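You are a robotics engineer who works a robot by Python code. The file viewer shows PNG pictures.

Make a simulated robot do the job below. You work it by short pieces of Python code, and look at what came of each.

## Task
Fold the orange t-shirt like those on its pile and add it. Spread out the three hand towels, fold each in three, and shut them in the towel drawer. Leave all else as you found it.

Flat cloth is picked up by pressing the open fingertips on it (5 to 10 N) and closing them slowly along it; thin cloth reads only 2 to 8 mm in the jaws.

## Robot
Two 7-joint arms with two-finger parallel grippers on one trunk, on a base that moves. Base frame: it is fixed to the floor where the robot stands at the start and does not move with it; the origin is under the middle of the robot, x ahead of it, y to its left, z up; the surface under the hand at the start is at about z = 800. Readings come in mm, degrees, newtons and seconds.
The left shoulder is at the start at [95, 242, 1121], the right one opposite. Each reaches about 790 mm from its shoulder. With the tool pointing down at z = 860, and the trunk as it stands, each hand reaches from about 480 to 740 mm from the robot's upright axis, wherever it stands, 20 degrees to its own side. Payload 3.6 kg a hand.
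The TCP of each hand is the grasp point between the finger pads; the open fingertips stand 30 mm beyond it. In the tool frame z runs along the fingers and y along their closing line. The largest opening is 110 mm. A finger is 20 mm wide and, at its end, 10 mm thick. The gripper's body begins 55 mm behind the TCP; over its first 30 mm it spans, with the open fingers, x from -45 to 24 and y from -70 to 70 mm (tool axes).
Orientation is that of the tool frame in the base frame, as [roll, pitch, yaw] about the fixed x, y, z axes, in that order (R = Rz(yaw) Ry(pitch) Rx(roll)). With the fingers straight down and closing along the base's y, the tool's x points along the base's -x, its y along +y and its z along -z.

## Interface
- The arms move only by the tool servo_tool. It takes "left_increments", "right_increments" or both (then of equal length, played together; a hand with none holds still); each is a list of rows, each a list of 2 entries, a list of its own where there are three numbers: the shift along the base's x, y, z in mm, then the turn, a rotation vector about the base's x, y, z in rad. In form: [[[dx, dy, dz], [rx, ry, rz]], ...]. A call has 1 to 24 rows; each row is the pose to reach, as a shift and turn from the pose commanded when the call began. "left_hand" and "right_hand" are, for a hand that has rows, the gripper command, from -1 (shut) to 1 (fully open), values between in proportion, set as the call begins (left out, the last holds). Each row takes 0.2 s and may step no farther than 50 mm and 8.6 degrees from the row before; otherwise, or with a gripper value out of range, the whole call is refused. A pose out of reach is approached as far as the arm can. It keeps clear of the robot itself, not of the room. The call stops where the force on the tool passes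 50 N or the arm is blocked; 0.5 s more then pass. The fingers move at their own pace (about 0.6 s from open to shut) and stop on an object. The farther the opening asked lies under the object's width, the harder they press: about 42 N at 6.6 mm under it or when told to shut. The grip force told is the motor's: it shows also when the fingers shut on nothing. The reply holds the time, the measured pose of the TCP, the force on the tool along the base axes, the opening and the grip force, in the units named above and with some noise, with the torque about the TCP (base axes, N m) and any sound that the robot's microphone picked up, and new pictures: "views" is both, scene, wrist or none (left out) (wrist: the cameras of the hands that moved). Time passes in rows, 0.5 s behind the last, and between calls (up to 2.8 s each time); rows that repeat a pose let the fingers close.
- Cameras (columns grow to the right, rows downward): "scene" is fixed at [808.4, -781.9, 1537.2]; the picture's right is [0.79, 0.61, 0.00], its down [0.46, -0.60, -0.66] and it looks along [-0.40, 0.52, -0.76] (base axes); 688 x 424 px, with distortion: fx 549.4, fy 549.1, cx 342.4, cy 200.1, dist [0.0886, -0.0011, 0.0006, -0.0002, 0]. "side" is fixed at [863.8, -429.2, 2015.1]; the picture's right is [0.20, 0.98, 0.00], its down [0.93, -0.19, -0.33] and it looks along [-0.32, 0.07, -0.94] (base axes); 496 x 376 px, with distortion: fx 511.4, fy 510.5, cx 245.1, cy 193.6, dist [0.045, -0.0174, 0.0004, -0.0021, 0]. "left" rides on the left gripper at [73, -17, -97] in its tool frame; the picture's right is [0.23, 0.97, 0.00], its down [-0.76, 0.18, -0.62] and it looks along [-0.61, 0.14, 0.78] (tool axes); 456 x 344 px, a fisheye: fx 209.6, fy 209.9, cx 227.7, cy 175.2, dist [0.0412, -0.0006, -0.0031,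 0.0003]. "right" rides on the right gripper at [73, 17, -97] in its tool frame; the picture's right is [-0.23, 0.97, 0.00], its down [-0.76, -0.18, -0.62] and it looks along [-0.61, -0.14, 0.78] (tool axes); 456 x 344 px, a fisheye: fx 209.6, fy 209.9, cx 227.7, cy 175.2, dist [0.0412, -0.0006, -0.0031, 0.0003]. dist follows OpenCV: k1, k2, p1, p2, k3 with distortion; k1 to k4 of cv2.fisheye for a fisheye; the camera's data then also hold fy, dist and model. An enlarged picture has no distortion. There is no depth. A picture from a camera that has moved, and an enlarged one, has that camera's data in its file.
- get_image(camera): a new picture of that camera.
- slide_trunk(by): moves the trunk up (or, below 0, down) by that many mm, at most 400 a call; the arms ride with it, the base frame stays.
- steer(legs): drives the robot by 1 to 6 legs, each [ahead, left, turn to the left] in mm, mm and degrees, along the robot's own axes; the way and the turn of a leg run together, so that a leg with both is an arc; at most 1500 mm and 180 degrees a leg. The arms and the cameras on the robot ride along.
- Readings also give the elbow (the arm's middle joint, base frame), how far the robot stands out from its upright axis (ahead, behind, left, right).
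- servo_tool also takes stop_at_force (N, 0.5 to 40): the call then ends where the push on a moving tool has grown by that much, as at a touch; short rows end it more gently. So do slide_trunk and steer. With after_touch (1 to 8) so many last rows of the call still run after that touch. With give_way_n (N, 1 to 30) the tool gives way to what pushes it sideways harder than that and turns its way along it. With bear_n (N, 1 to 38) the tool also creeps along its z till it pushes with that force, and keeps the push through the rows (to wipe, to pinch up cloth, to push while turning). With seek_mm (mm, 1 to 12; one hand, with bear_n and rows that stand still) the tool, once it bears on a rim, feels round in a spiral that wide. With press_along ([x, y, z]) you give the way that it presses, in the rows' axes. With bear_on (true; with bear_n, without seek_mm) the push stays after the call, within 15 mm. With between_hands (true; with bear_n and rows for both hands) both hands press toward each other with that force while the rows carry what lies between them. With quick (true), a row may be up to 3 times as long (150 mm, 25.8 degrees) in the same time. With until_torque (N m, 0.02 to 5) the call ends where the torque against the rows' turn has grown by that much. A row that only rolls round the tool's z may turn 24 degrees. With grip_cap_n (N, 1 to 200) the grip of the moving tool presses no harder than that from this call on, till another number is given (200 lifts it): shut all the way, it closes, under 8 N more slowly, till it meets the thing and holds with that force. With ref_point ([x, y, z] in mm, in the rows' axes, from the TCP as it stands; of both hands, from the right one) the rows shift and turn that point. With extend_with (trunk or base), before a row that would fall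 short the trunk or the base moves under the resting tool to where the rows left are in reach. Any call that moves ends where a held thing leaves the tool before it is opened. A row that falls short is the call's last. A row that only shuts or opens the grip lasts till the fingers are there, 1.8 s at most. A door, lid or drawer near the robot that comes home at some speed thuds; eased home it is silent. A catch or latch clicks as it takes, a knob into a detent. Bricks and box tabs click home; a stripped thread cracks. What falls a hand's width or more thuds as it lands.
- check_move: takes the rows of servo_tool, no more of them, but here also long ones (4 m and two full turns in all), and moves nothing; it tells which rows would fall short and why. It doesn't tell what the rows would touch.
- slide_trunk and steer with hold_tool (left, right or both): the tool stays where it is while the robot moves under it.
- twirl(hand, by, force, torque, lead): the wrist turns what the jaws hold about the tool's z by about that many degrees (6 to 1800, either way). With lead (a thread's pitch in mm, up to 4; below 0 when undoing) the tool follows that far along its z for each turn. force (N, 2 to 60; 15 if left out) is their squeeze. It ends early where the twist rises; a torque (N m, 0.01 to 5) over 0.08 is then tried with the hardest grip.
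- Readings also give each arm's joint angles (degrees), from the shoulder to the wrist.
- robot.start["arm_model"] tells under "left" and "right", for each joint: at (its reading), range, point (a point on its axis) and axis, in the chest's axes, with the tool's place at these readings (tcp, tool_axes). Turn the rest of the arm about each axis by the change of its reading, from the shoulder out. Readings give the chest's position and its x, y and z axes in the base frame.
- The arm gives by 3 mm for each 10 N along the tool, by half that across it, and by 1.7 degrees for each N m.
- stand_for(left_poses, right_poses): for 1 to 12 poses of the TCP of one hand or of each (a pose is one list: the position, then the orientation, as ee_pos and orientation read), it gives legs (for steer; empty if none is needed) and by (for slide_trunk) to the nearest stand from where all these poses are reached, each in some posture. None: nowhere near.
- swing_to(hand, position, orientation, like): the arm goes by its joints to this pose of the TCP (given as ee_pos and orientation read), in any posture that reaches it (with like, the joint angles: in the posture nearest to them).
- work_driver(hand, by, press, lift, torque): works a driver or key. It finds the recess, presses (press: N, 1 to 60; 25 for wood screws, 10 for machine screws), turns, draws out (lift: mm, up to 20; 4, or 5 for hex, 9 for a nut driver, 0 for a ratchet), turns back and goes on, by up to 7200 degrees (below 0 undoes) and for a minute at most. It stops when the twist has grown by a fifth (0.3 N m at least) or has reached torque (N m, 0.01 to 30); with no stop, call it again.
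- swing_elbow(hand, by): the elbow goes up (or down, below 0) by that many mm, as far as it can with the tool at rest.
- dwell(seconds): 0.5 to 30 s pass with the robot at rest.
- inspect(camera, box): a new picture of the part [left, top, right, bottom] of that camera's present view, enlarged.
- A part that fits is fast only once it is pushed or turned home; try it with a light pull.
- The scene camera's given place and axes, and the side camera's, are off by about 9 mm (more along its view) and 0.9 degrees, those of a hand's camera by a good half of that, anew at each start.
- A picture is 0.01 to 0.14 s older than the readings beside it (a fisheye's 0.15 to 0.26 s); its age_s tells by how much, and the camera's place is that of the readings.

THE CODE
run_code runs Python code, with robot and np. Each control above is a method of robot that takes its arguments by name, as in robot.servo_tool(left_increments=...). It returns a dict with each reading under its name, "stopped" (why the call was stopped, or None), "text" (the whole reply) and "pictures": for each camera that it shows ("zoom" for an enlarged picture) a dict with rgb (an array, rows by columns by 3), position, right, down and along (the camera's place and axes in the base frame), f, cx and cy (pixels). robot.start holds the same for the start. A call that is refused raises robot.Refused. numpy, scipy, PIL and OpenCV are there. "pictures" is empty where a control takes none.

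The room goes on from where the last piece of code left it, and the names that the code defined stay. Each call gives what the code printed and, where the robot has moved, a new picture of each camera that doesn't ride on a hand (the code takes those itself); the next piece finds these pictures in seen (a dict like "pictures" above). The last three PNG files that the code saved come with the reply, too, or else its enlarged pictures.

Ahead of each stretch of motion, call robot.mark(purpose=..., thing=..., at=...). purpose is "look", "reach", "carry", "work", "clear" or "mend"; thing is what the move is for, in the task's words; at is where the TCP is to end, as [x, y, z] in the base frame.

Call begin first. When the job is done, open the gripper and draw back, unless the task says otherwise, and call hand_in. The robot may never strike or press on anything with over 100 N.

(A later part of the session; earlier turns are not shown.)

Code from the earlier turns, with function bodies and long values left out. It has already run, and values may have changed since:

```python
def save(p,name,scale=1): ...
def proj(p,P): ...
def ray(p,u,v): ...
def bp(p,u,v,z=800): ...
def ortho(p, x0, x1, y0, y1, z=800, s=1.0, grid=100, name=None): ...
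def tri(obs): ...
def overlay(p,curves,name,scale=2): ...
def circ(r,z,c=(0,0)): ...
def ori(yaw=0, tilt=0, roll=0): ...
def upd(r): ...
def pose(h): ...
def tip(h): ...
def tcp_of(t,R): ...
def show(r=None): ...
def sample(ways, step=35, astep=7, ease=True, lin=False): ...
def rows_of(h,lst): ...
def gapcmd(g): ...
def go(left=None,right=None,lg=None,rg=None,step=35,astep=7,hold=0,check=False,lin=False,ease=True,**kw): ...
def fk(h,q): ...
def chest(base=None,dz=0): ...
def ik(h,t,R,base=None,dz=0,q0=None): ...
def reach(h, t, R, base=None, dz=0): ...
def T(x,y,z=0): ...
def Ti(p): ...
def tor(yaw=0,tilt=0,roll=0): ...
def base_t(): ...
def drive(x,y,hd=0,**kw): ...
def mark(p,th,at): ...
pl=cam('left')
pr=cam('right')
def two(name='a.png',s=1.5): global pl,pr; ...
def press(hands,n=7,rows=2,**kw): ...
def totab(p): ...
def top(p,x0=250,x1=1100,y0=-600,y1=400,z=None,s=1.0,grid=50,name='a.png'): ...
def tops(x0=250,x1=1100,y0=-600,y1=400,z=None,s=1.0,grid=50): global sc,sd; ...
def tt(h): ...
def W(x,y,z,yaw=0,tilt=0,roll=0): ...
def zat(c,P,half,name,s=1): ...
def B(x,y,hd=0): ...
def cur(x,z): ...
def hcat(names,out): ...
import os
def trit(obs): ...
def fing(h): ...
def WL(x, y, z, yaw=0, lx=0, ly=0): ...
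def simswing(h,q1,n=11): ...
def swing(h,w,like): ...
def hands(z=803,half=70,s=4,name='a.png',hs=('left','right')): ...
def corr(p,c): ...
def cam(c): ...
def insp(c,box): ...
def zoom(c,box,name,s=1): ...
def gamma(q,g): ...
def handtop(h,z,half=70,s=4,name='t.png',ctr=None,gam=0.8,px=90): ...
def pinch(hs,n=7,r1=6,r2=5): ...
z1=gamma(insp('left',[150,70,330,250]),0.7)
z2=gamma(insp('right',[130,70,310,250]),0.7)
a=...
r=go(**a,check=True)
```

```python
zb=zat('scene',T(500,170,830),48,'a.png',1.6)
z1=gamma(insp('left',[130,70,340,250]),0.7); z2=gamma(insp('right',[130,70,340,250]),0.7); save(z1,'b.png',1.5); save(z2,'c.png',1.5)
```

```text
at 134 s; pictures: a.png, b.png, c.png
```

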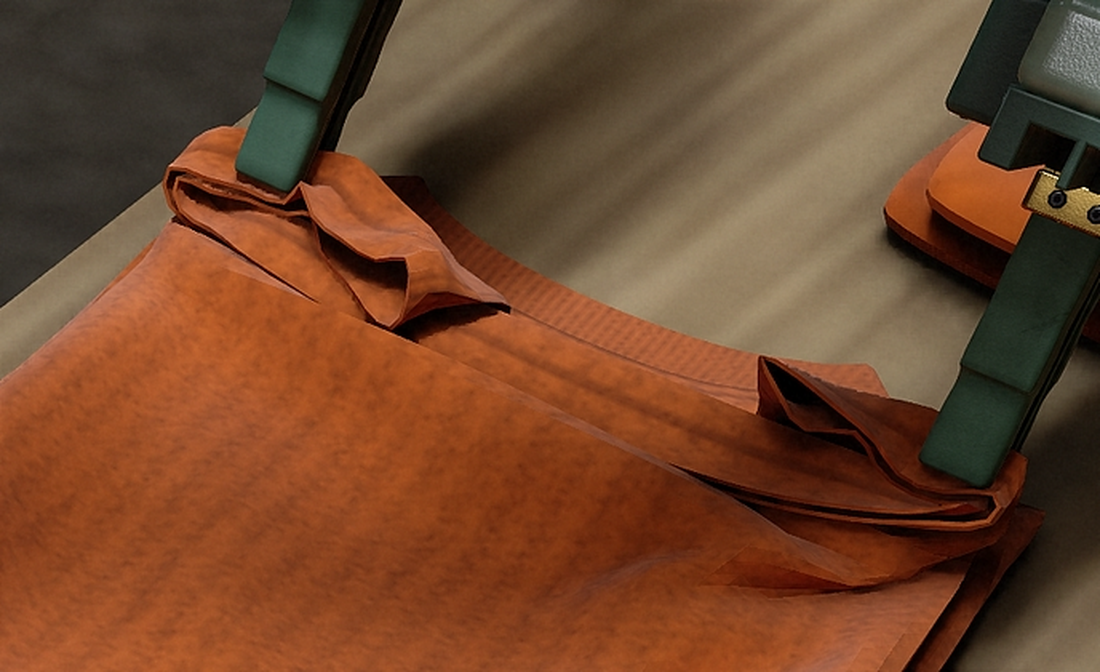

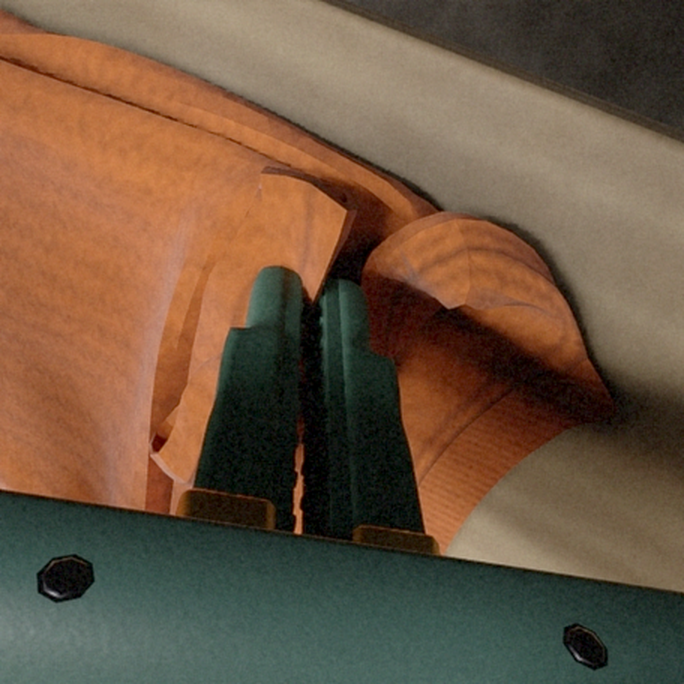

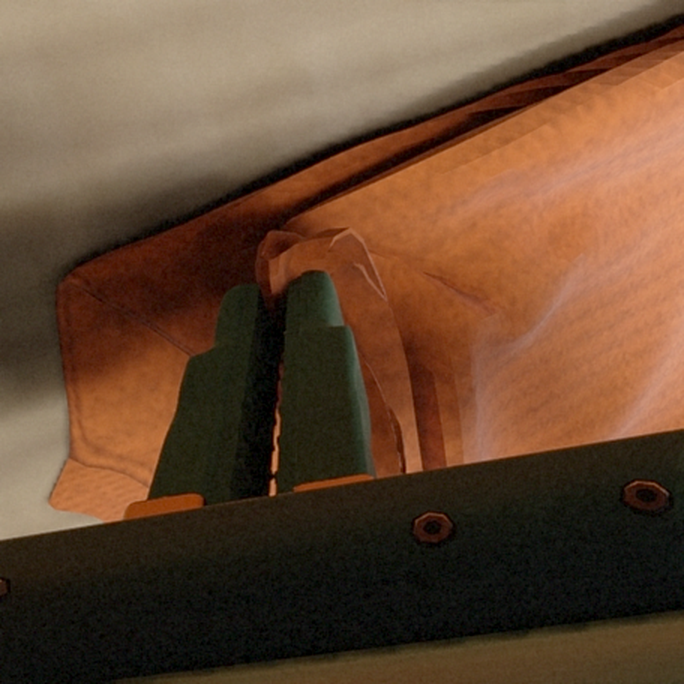

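```python
go(left=[WL(392,184,833,2,0,-25)],right=[WL(612,190,837,182,0,-25)],step=10)
mark('work','orange t-shirt',T(405,128,875))
go(left=[WL(392,185,835,2,0,-25),WL(396,180,862,2,0,-16),WL(404,135,858,2,0,-3),WL(405,128,845,2,0,0)],
   right=[WL(612,191,839,182,0,-25),WL(609,186,866,182,0,-16),WL(603,141,862,182,0,-3),WL(602,134,849,182,0,0)],step=14,lg=20,rg=20)
show(); two(); zb=zat('scene',T(500,170,830),48,'b.png',1.6); hands(825,name='c.png')
```

```text
t 136.6 stopped None base [47.8, 98.9, 12.7] chest [121.1, 113.3, 1124.9]
  left tip [409.7 111.  845.1] ori [-180.0, 0.0, 179.4] F [0.1, -0.1, 0.0] gap 19.6 0.1 q [94, 1, -93, 106, 116, -108, 127] elb [393, 400, 1075]
  right tip [607.2 108.5 849.2] ori [-179.9, 0.1, -0.3] F [-0.5, -0.3, 0.3] gap 19.8 0.0 q [101, 26, -97, 87, 119, -99, -75] elb [503, -160, 1110]
at 137 s; pictures: scene, side, a.png, b.png, c.png
```

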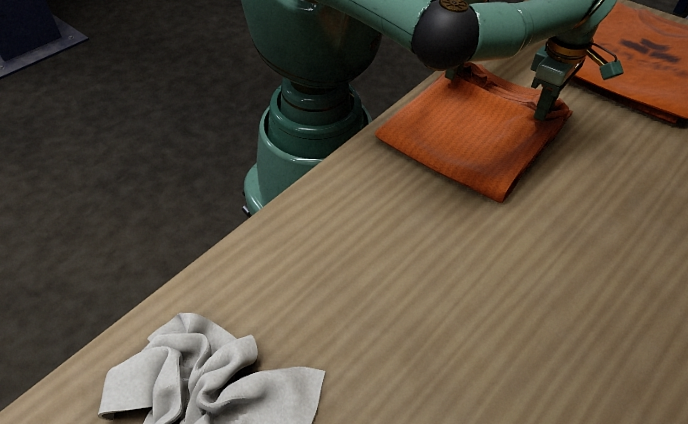

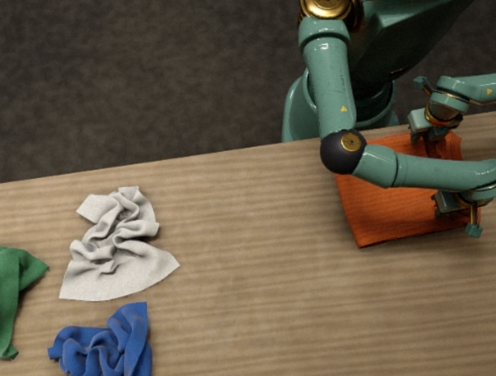

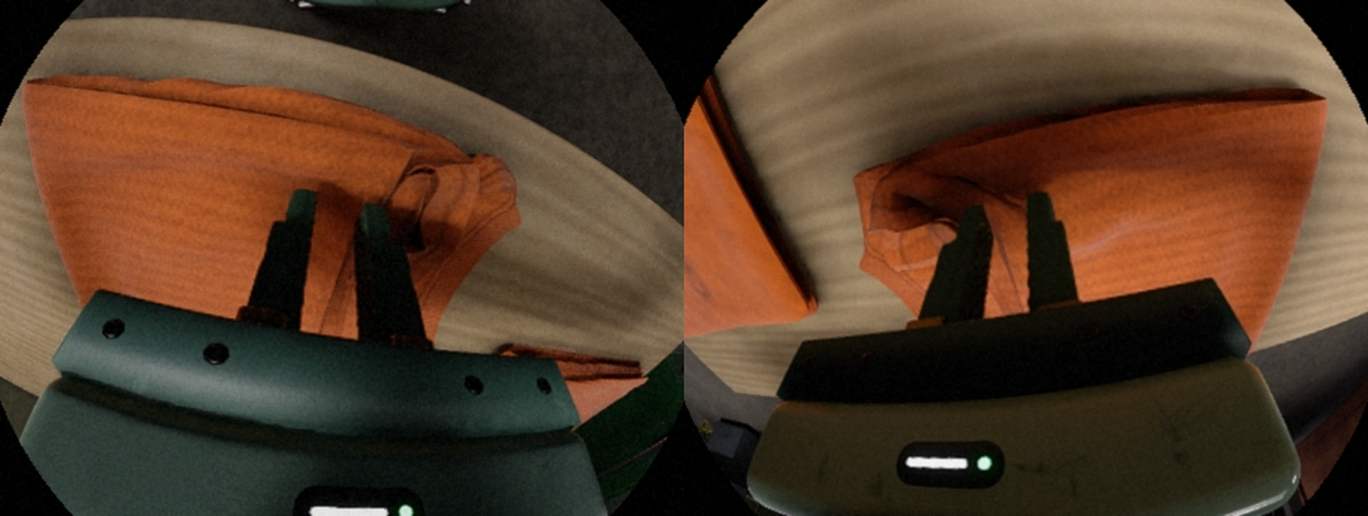

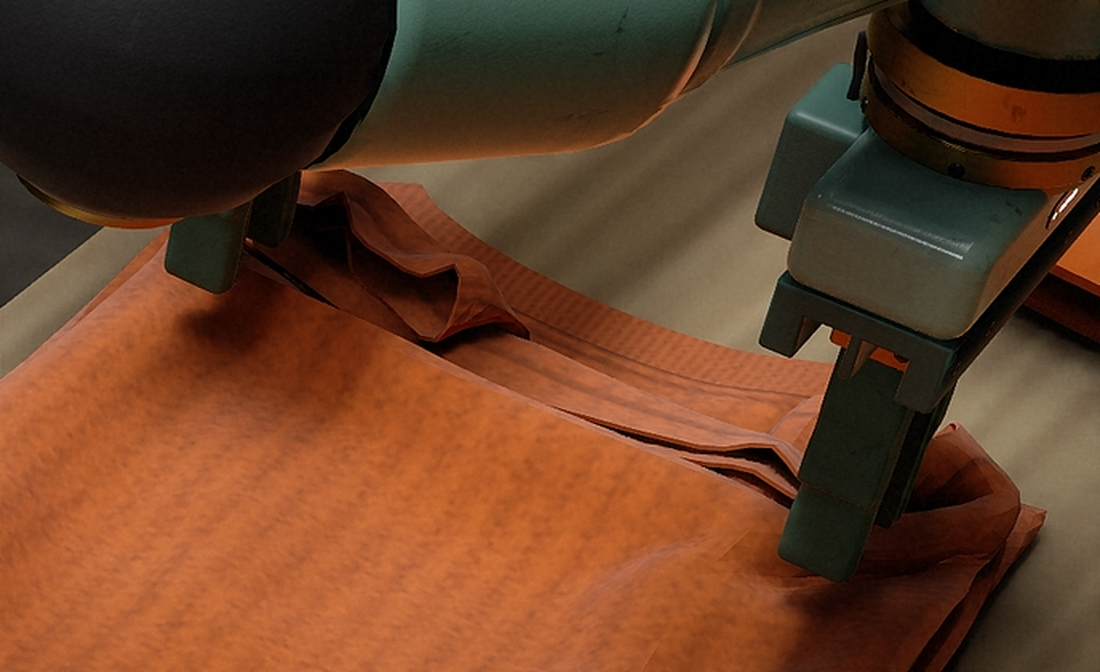

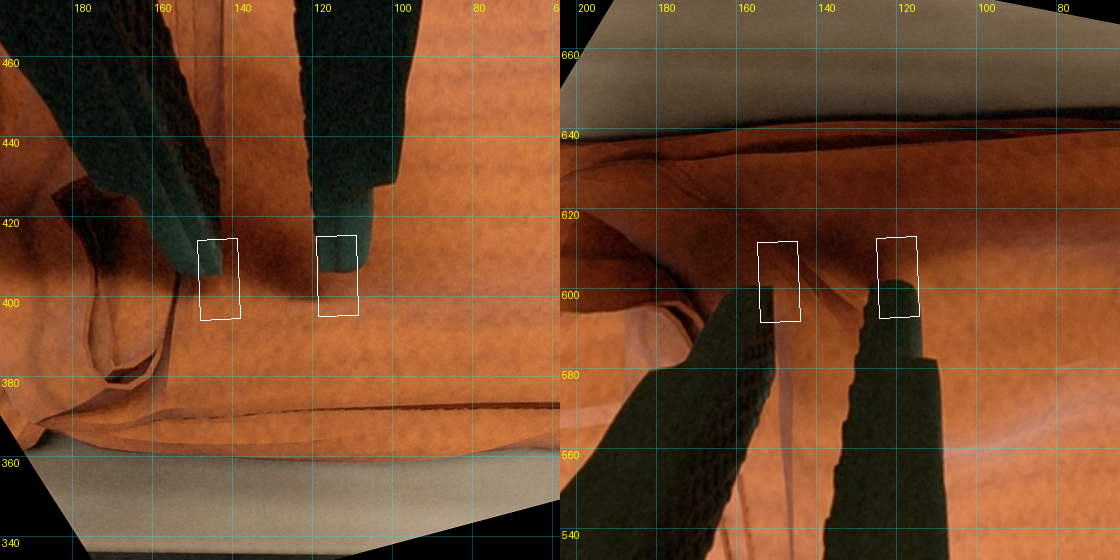

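```python
mark('work','orange t-shirt',T(402,235,875))
go(left=[WL(405,130,827,2),WL(404,165,825,2),WL(402,215,825,2),WL(401,238,827,2),WL(398,240,856,2)],
   right=[WL(602,136,831,182),WL(601,171,829,182),WL(599,221,829,182),WL(598,242,831,182),WL(601,244,860,182)],step=14,lg=12,rg=12)
show(); two(); zb=zat('scene',T(500,170,830),48,'b.png',1.6); hands(820,name='c.png')
```

```text
t 139.7 stopped None base [47.8, 98.9, 12.7] chest [121.0, 113.5, 1125.4]
  left tip [408.1 222.5 856.2] ori [-180.0, -0.1, 179.4] F [0.2, -0.2, -0.1] gap 11.5 0.1 q [95, 22, -92, 120, 117, -109, 120] elb [356, 507, 1082]
  right tip [610.5 218.1 860.4] ori [-179.7, 0.1, -0.8] F [-0.6, -0.1, 0.1] gap 11.7 0.1 q [100, 5, -94, 65, 122, -102, -75] elb [497, -49, 1107]
at 140 s; pictures: scene, side, a.png, b.png, c.png
```

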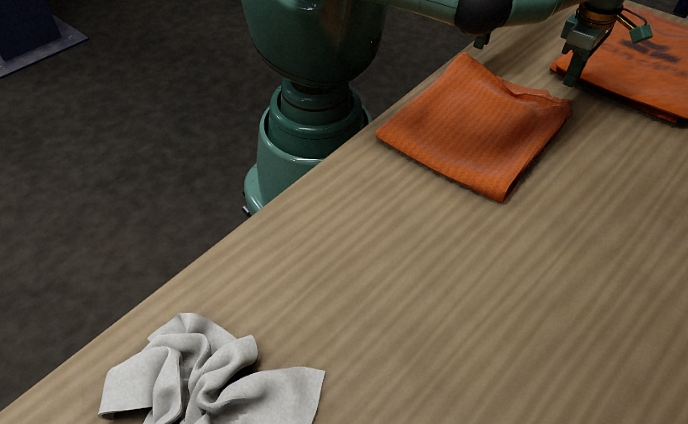

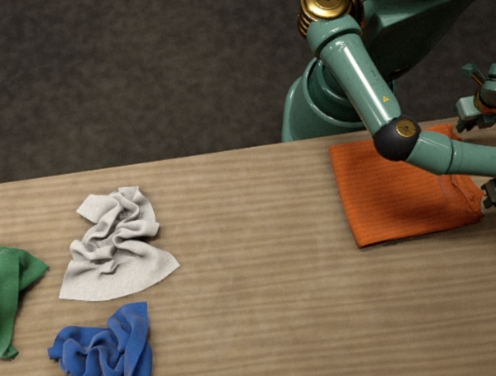

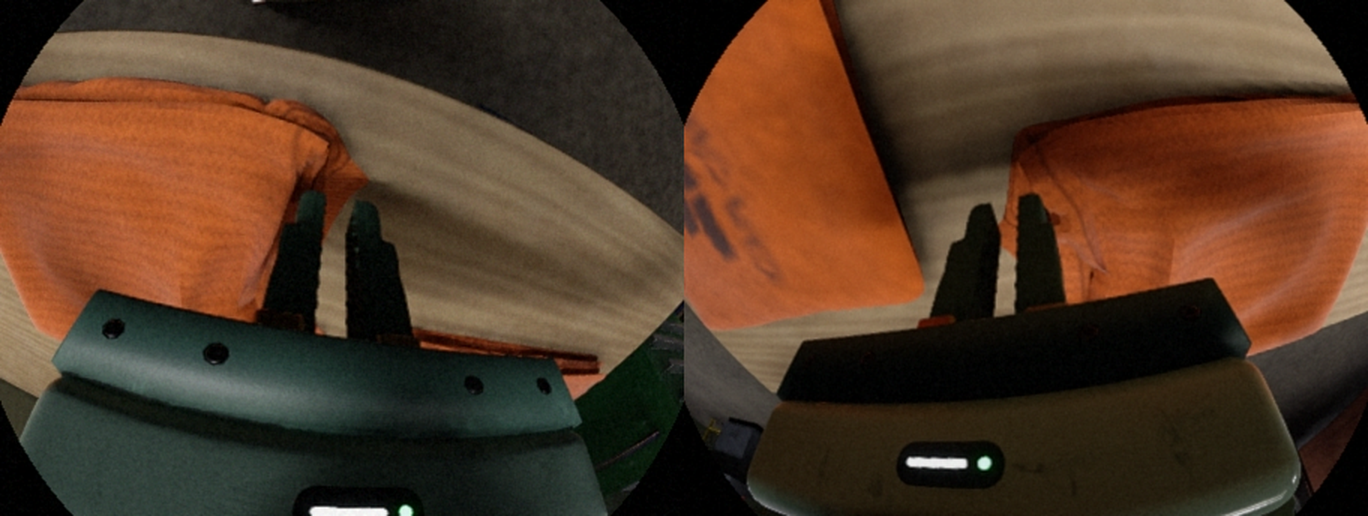

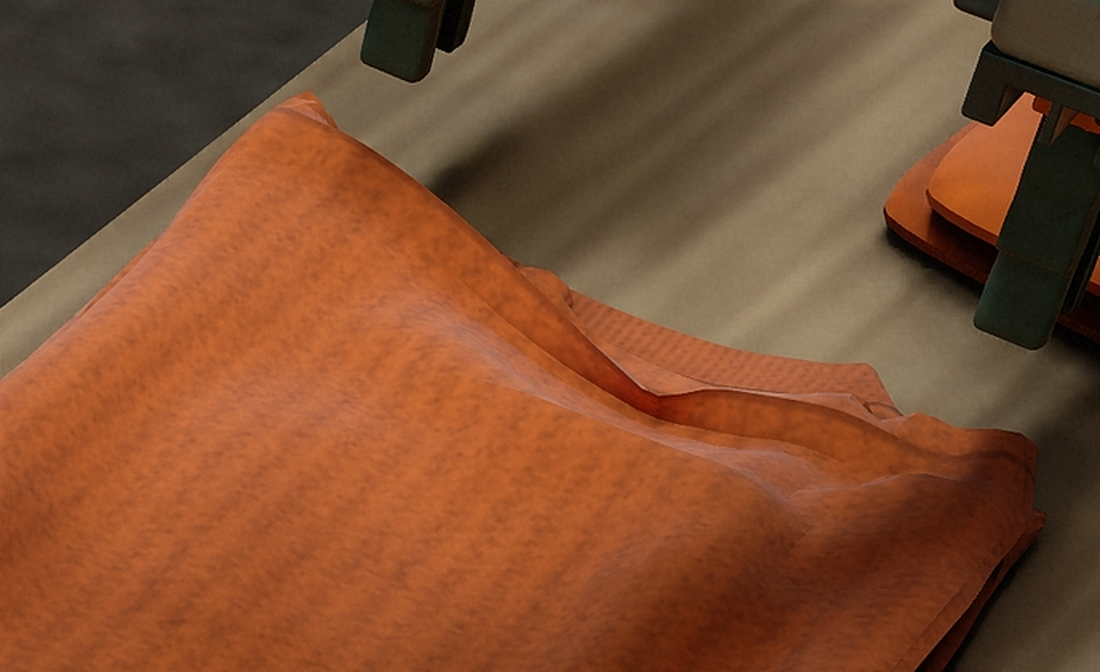

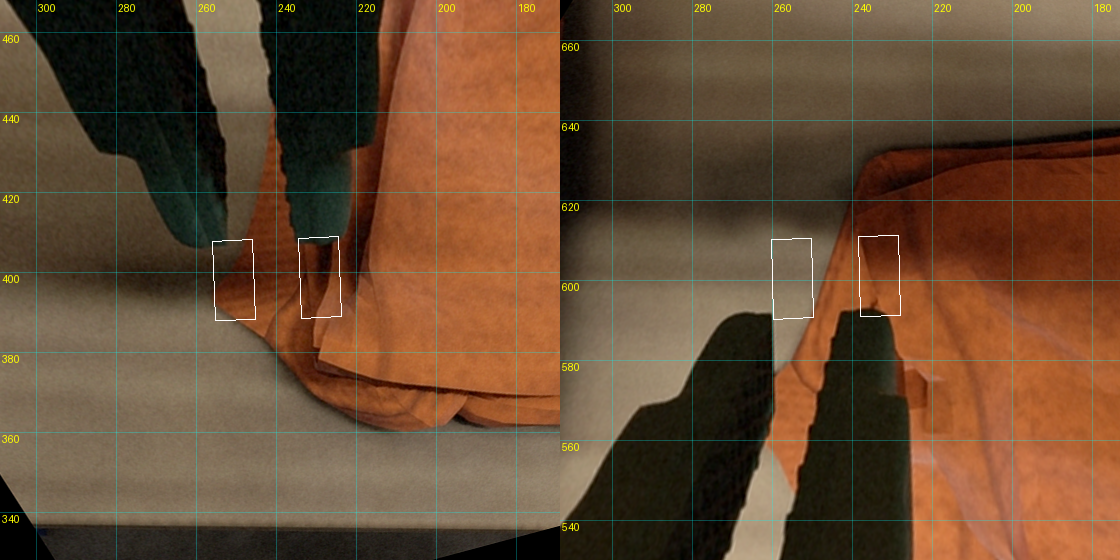

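```python
mark('reach','orange t-shirt',T(398,176,836))
go(left=[WL(398,200,853,2.5),WL(398,176,840,2.5),WL(398,175,818,2.5)],right=[WL(602,208,857,182.5),WL(603,186,844,182.5),WL(603,185,822,182.5)],step=18,lg=76,rg=76)
pinch(['left','right'],n=9,r1=7,r2=7); show(); two(); zb=zat('scene',T(500,170,830),48,'b.png',1.6)
```

```text
pressed [('left', array([398.1, 174.7, 805.6]), [-0.3, 0.7, 7.6]), ('right', array([603.3, 184.5, 810.3]), [0.1, -0.4, 10.0])]
gap [('left', 11.3, 41.8), ('right', 11.3, 42.2)]
t 147.5 stopped None base [47.8, 98.9, 12.7] chest [119.7, 113.1, 1125.1]
  left tip [405.  156.7 805.9] ori [-179.8, 0.5, -179.8] F [0.9, -0.9, 7.7] gap 11.3 41.8 q [89, 10, -96, 112, 108, -106, 124] elb [376, 445, 1046]
  right tip [610.9 159.4 812.8] ori [-180.0, -0.2, 0.1] F [-1.2, -1.3, 9.9] gap 11.3 42.2 q [95, 15, -96, 76, 115, -97, -77] elb [503, -104, 1082]
at 147 s; pictures: scene, side, a.png, b.png
```

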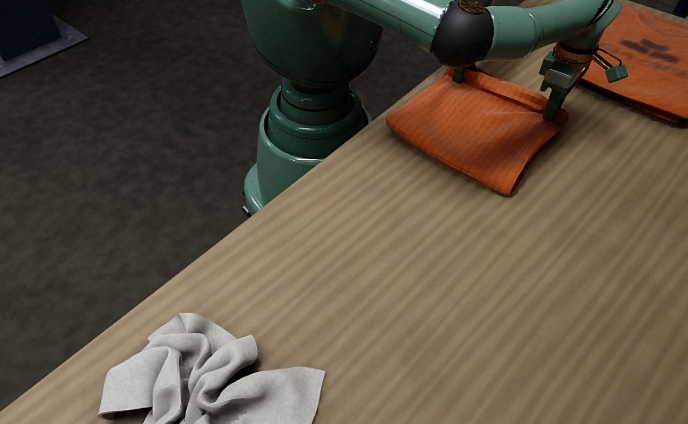

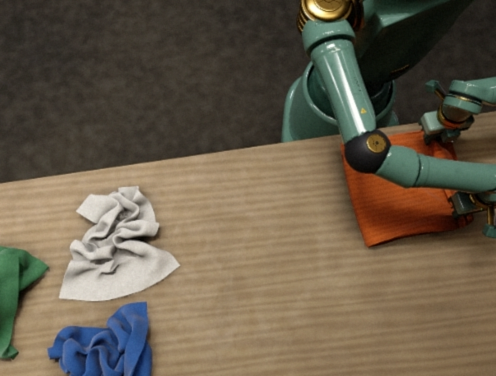

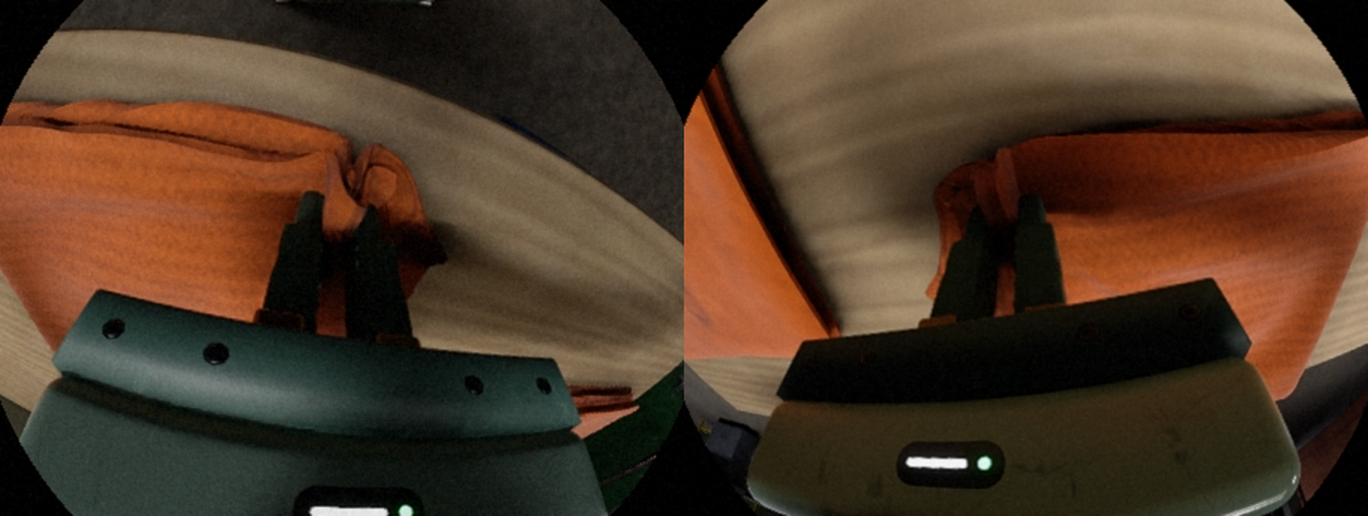

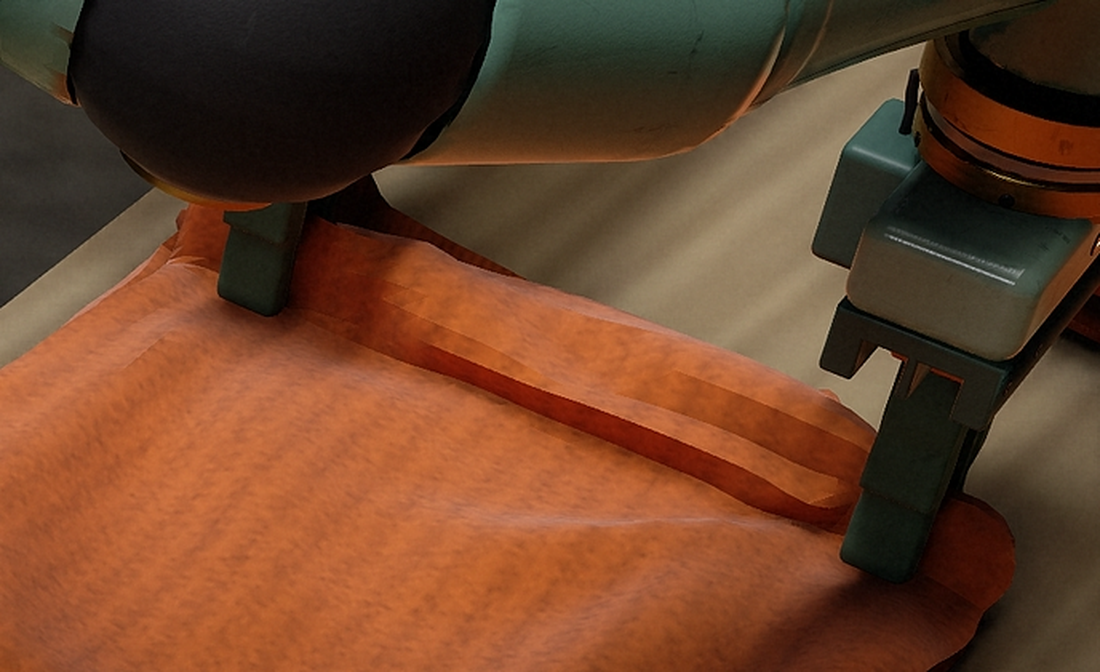

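```python
mark('carry','orange t-shirt',T(400,165,900))
go(left=[WL(398,174,815,2.5),WL(399,160,875,2.5)],right=[WL(603,184,820,182.5),WL(604,170,880,182.5)],step=16,grip_cap_n=200); show(); two()
z1=gamma(insp('left',[130,70,340,250]),0.7); z2=gamma(insp('right',[130,70,340,250]),0.7); save(z1,'b.png',1.5); save(z2,'c.png',1.5)
```

```text
t 149.0 stopped None base [47.8, 98.9, 12.7] chest [121.0, 113.5, 1125.0]
  left tip [406.  144.3 871.2] ori [180.0, -0.2, -179.7] F [0.2, -0.4, -0.3] gap 11.3 41.5 q [98, 7, -92, 112, 120, -108, 127] elb [389, 433, 1099]
  right tip [610.1 143.5 876. ] ori [-180.0, -0.1, 0.3] F [-0.9, -0.1, -0.1] gap 10.8 41.8 q [102, 19, -95, 82, 123, -103, -73] elb [506, -126, 1120]
at 149 s; pictures: scene, side, a.png, b.png, c.png
```

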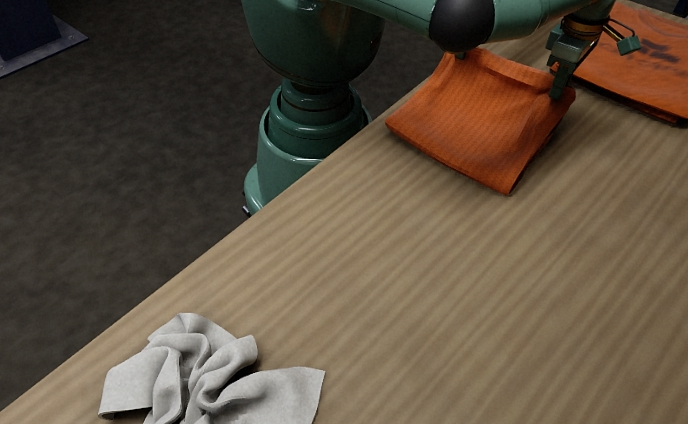

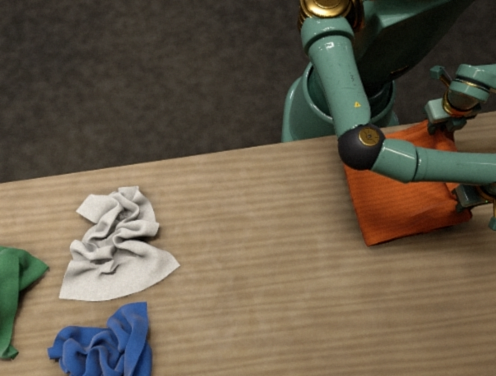

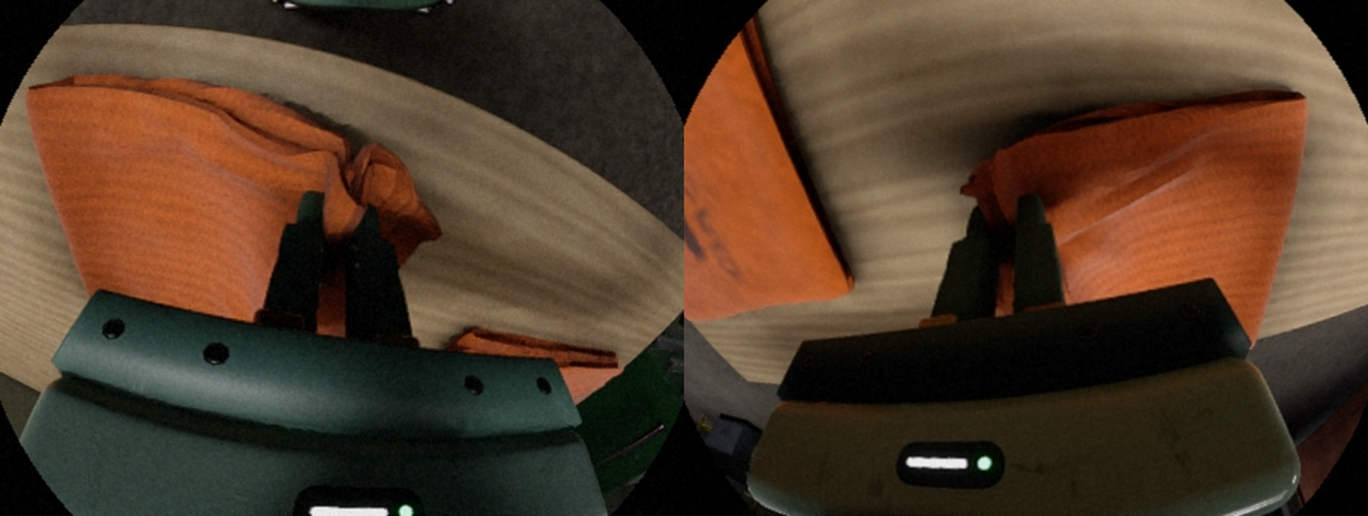

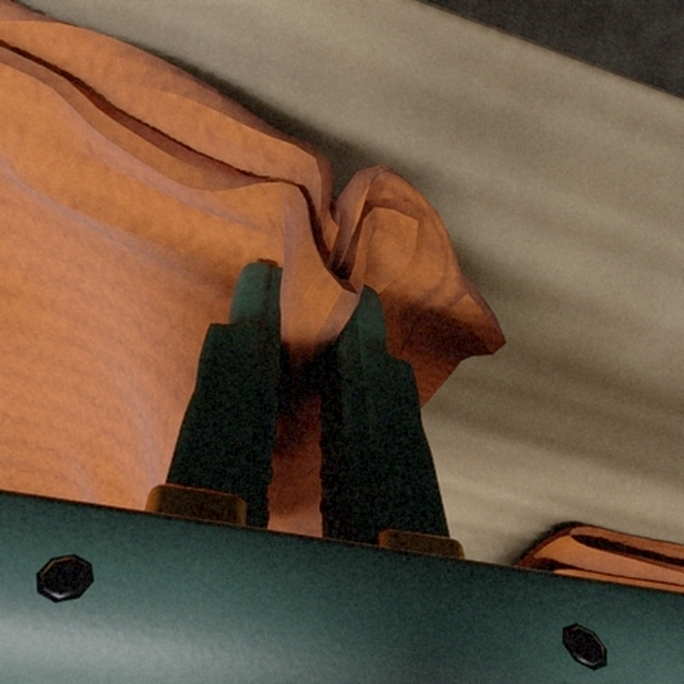

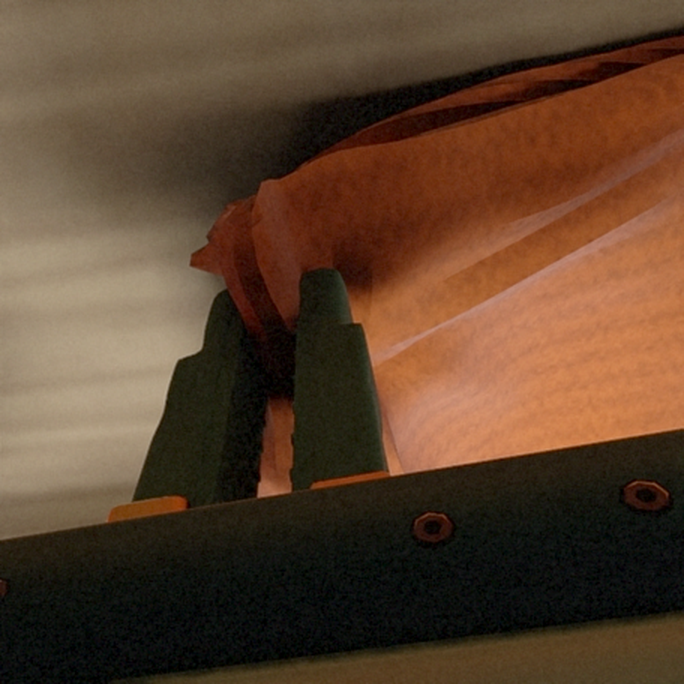

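```python
mark('carry','orange t-shirt',T(405,60,1115))
a=dict(left=[WL(402,110,960,2.5),WL(406,60,1040,2.5),WL(408,55,1080,2.5)],right=[WL(607,120,964,182.5),WL(611,70,1044,182.5),WL(613,65,1084,182.5)])
r=go(**a,check=True)
if 'every row' in r['text']:
    go(**a,step=28); show(); two()
    top(gamma(pl,0.6),-300,700,-400,900,z=80,s=0.6,grid=100,name='b.png'); top(pr,450,900,250,760,z=822,s=1.6,grid=50,name='c.png')
```

```text
8 rows: every row is in reach
t 151.7 stopped None base [47.8, 98.9, 12.7] chest [119.7, 113.0, 1127.9]
  left tip [ 409.4   37.1 1080.4] ori [-180.0, -0.3, 179.7] F [1.3, -0.2, -0.5] gap 11.3 41.3 q [126, -12, -80, 84, 155, -120, 128] elb [369, 320, 1254]
  right tip [ 615.2   38.7 1083.6] ori [-180.0, 0.5, 0.0] F [-2.2, -0.2, -0.2] gap 10.8 41.7 q [127, 32, -95, 83, 155, -126, -71] elb [470, -202, 1240]
at 152 s; pictures: scene, side, a.png, b.png, c.png
```

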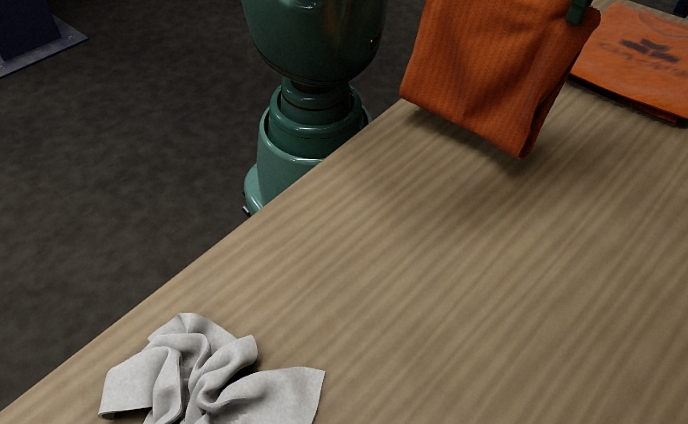

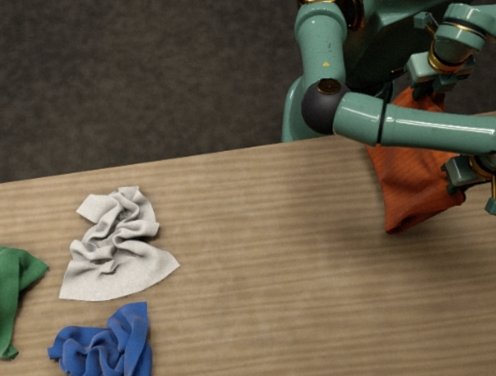

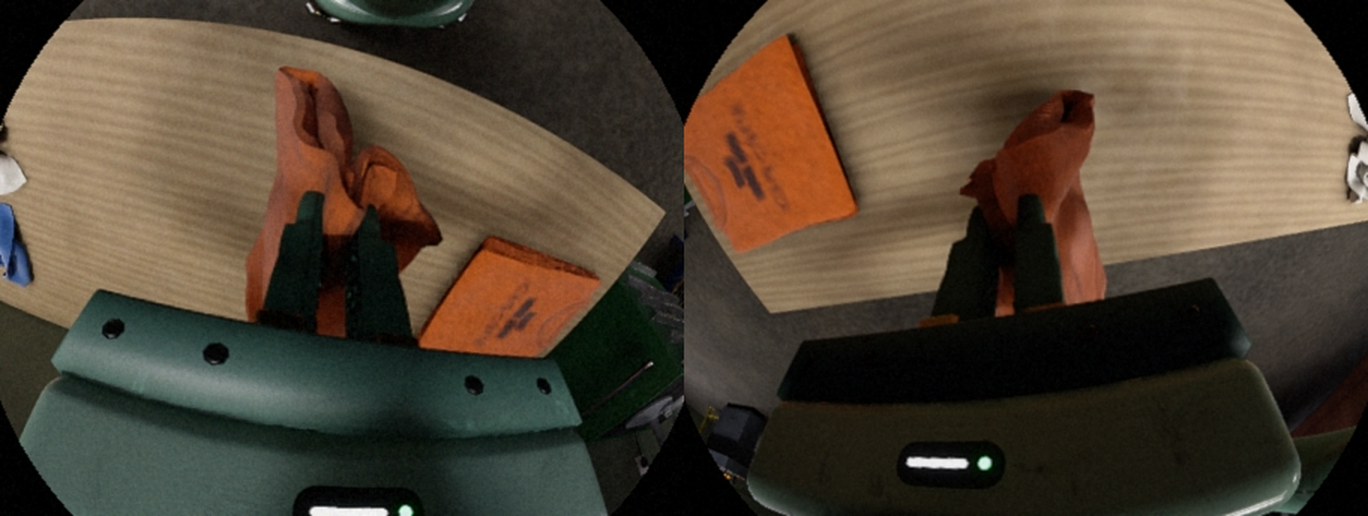

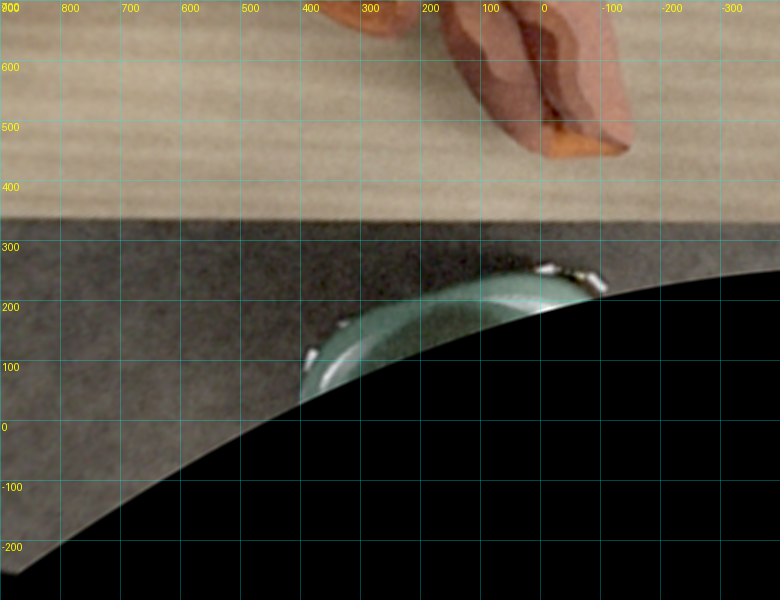

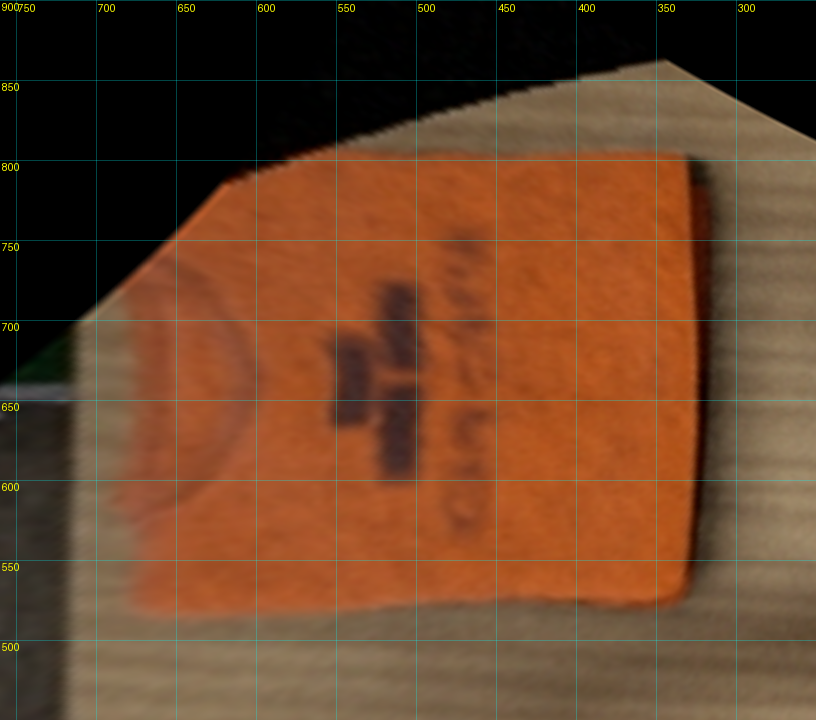

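```python
sc=cam('scene'); sd=cam('side')
print('bottom near',trit([(sc,400.5,96),(pl,279/1.5,68/1.5)]),'far',trit([(sc,521,157),(pr,(1093-684)/1.5,94/1.5),(sd,387,233)]))
zl=insp('left',[270,140,420,240]); zr=insp('right',[0,10,130,180]); save(zl,'a.png',2); save(zr,'b.png',2)
def rotways(c0,c1,a0,a1,rad,n=8,zl=1080,zr=1084):
    Lw=[];Rw=[]
    for s in np.linspace(0,1,n+1)[1:]:
        c=np.array(c0)*(1-s)+np.array(c1)*s; a=a0+(a1-a0)*s; d=np.array([np.cos(np.radians(a)),np.sin(np.radians(a))])*rad
        Lw.append(WL(*(c+d),zl,a-180)); Rw.append(WL(*(c-d),zr,a))
    return dict(left=Lw,right=Rw)
a=rotways((510.5,60),(520,330),182.5,30,101.5); r=go(**a,check=True)
```

```text
bottom near (array([375.9, -17.8, 859.2]), [2.2, 2.2]) far (array([631.1, -17.9, 858.1]), [5.8, 8.1, 2.3])
23 rows: every row is in reach
at 155 s; pictures: scene, side, a.png, b.png
```

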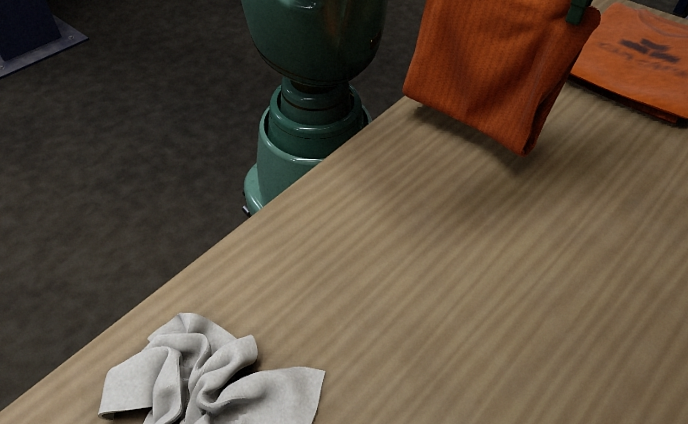

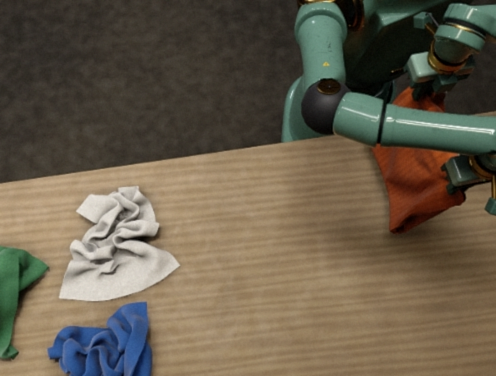

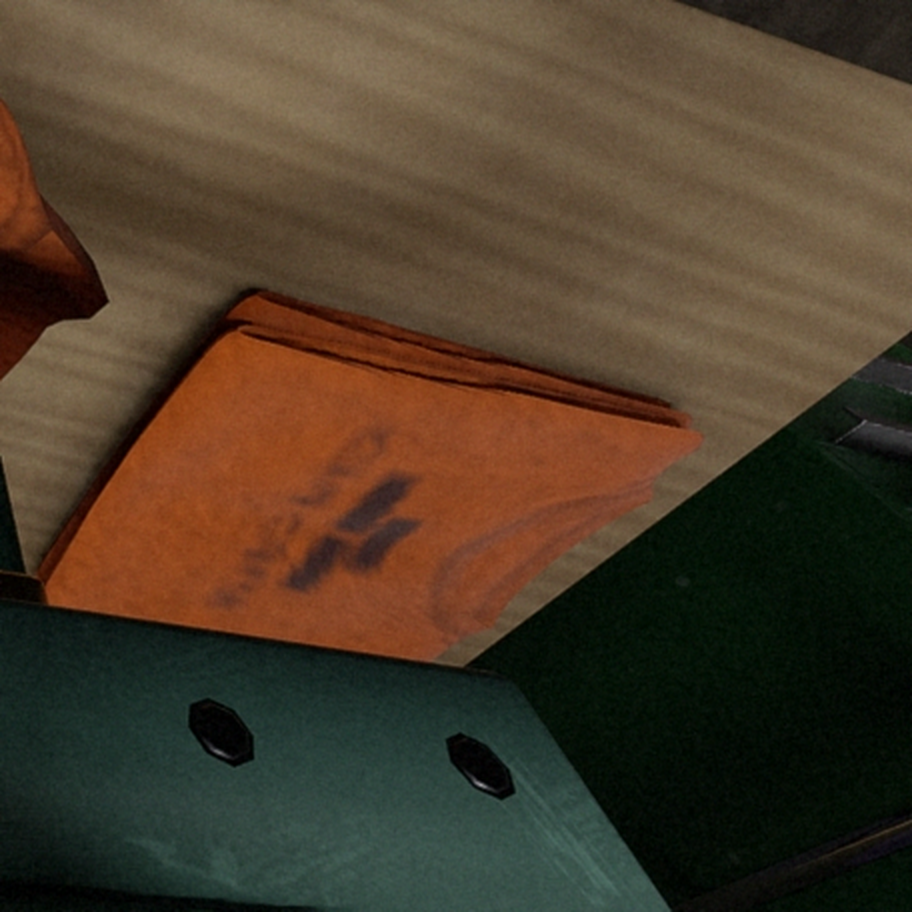

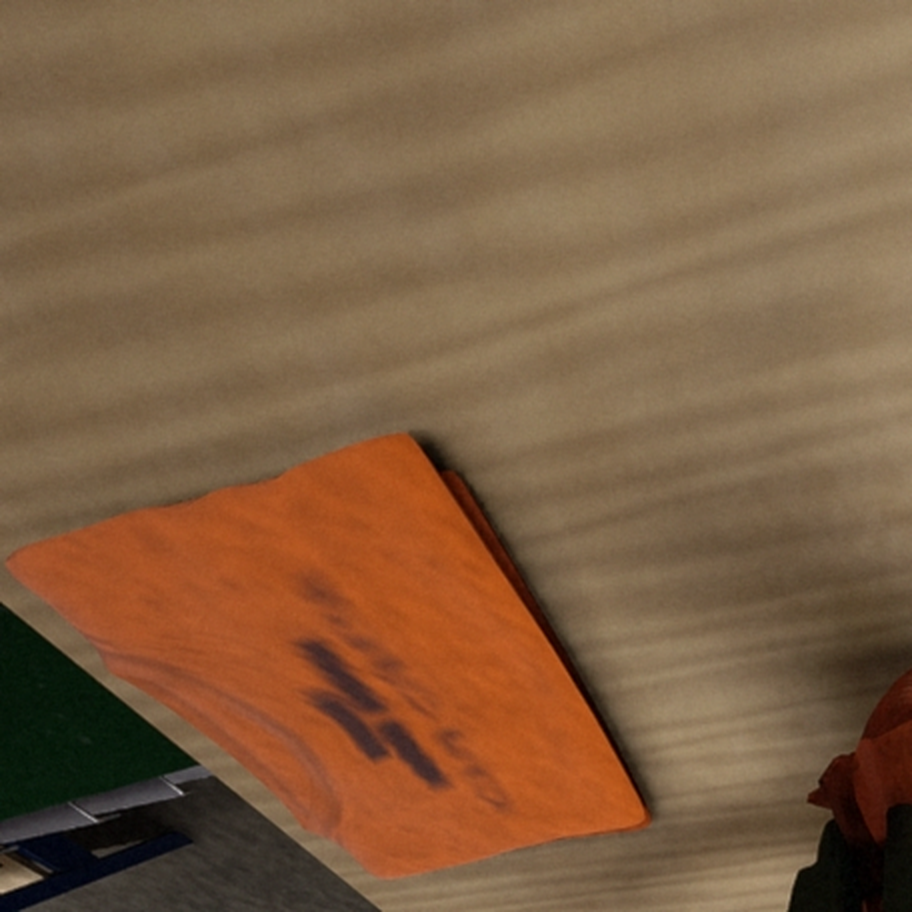

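```python
for nm,p1,p2 in [('near shoulder',(703,437),(378,876)),('near neck',(652,502),(330,838)),('far neck',(495,625),(105,668)),('logo near',(408,484),(437,780)),('logo far',(295,585),(305,647)),('near fold',(238,330),(648,820)),('far fold',(44,585),(408,435))]:
    print(nm,trit([(zl,p1[0]/2,p1[1]/2),(zr,p2[0]/2,p2[1]/2)]))
mark('carry','orange t-shirt',T(608,380,1110))
go(**a,step=30,astep=7); show(); two()
```

```text
near shoulder (array([530.5, 626.8, 845.3]), [5.1, 5.1])
near neck (array([578.3, 630.8, 849.1]), [0.9, 0.9])
far neck (array([735.5, 673.9, 828.1]), [4.7, 4.7])
logo near (array([608.8, 482.8, 843. ]), [1.4, 1.4])
logo far (array([716.7, 480.8, 844.2]), [6.1, 6.1])
near fold (array([534.5, 319. , 840.2]), [1.3, 1.3])
far fold (array([806.2, 340.7, 804.1]), [4.5, 4.5])
t 159.9 stopped None base [47.8, 98.9, 12.6] chest [121.0, 113.6, 1125.4]
  left tip [ 623.7  354.7 1079.4] ori [180.0, 0.1, 27.6] F [-0.4, -0.4, -0.5] gap 10.3 37.7 q [114, 12, -74, 52, 146, -146, -65] elb [374, 456, 1194]
  right tip [ 444.   260.9 1083.2] ori [179.9, -0.4, -152.5] F [-0.2, -0.2, -0.6] gap 9.9 36.9 q [140, -2, -101, 82, 162, -103, 95] elb [426, -28, 1310]
at 160 s; pictures: scene, side, a.png
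```

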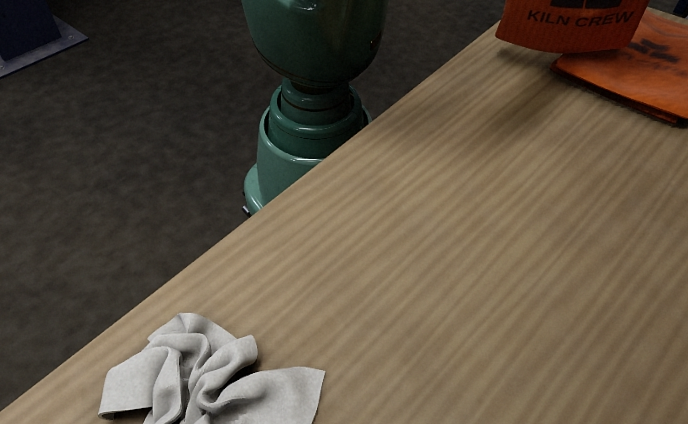

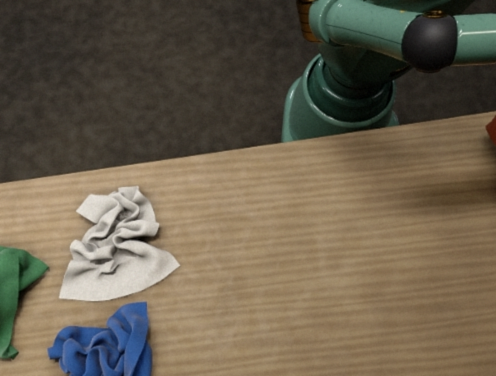

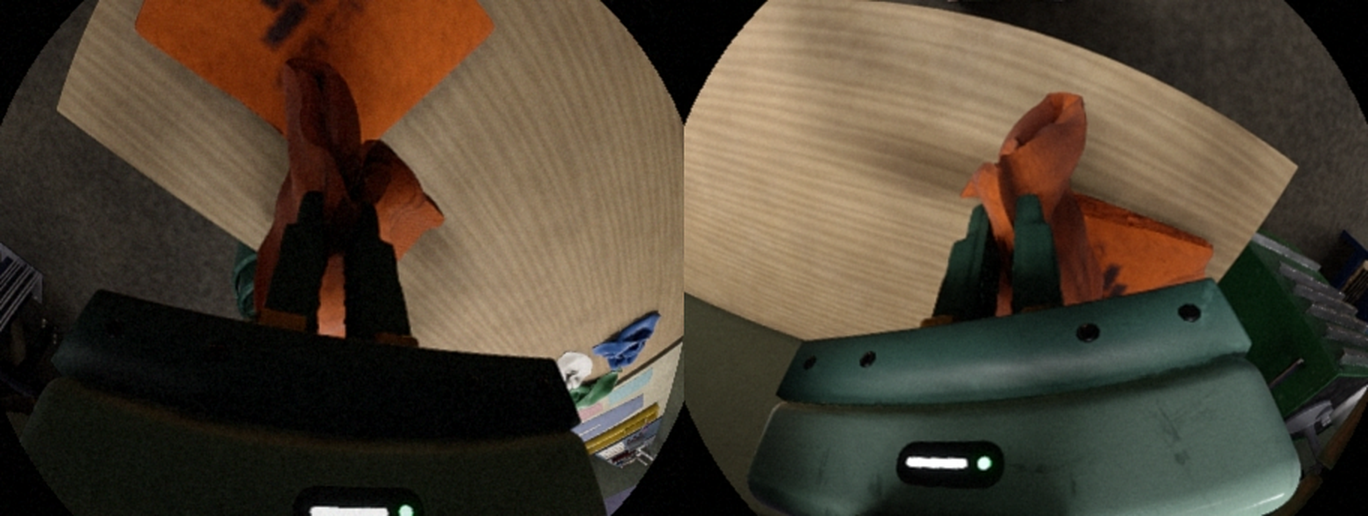

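```python
plA,prA=pl,pr
print(trit([(plA,136/1.5,28/1.5),(zl,703/2,437/2),(zr,378/2,876/2),(prA,(1212-684)/1.5,247/1.5)]))
drive(108,335,-15); show(); two()
top(zr,480,850,280,700,z=843,s=1.6,grid=50,name='t1.png'); top(plA,480,850,280,700,z=843,s=1.6,grid=50,name='t2.png'); hcat(['t1.png','t2.png'],'b.png')
top(pl,480,850,280,700,z=843,s=1.6,grid=50,name='t1.png'); top(pr,480,850,280,700,z=843,s=1.6,grid=50,name='t2.png'); hcat(['t1.png','t2.png'],'c.png'); os.remove('t1.png'); os.remove('t2.png')
```

```text
(array([530.8, 640.5, 833.5]), [6.3, 4.9, 9.0, 7.5])
drive -> [107.3 332.6 -15. ] None
t 164.1 stopped None base [121.4, 327.7, -17.4] chest [191.7, 305.6, 1125.5]
  left tip [ 747.6  263.5 1079.6] ori [-180.0, 0.1, -2.2] F [-0.7, -0.2, -0.6] gap 10.3 37.6 q [114, 12, -74, 52, 146, -146, -65] elb [582, 476, 1194]
  right tip [ 545.2  272.  1083.8] ori [179.8, -0.4, 177.7] F [-0.2, -0.3, -0.9] gap 9.7 36.3 q [140, -2, -101, 82, 162, -103, 95] elb [386, 31, 1310]
at 164 s; pictures: scene, side, a.png, b.png, c.png
```

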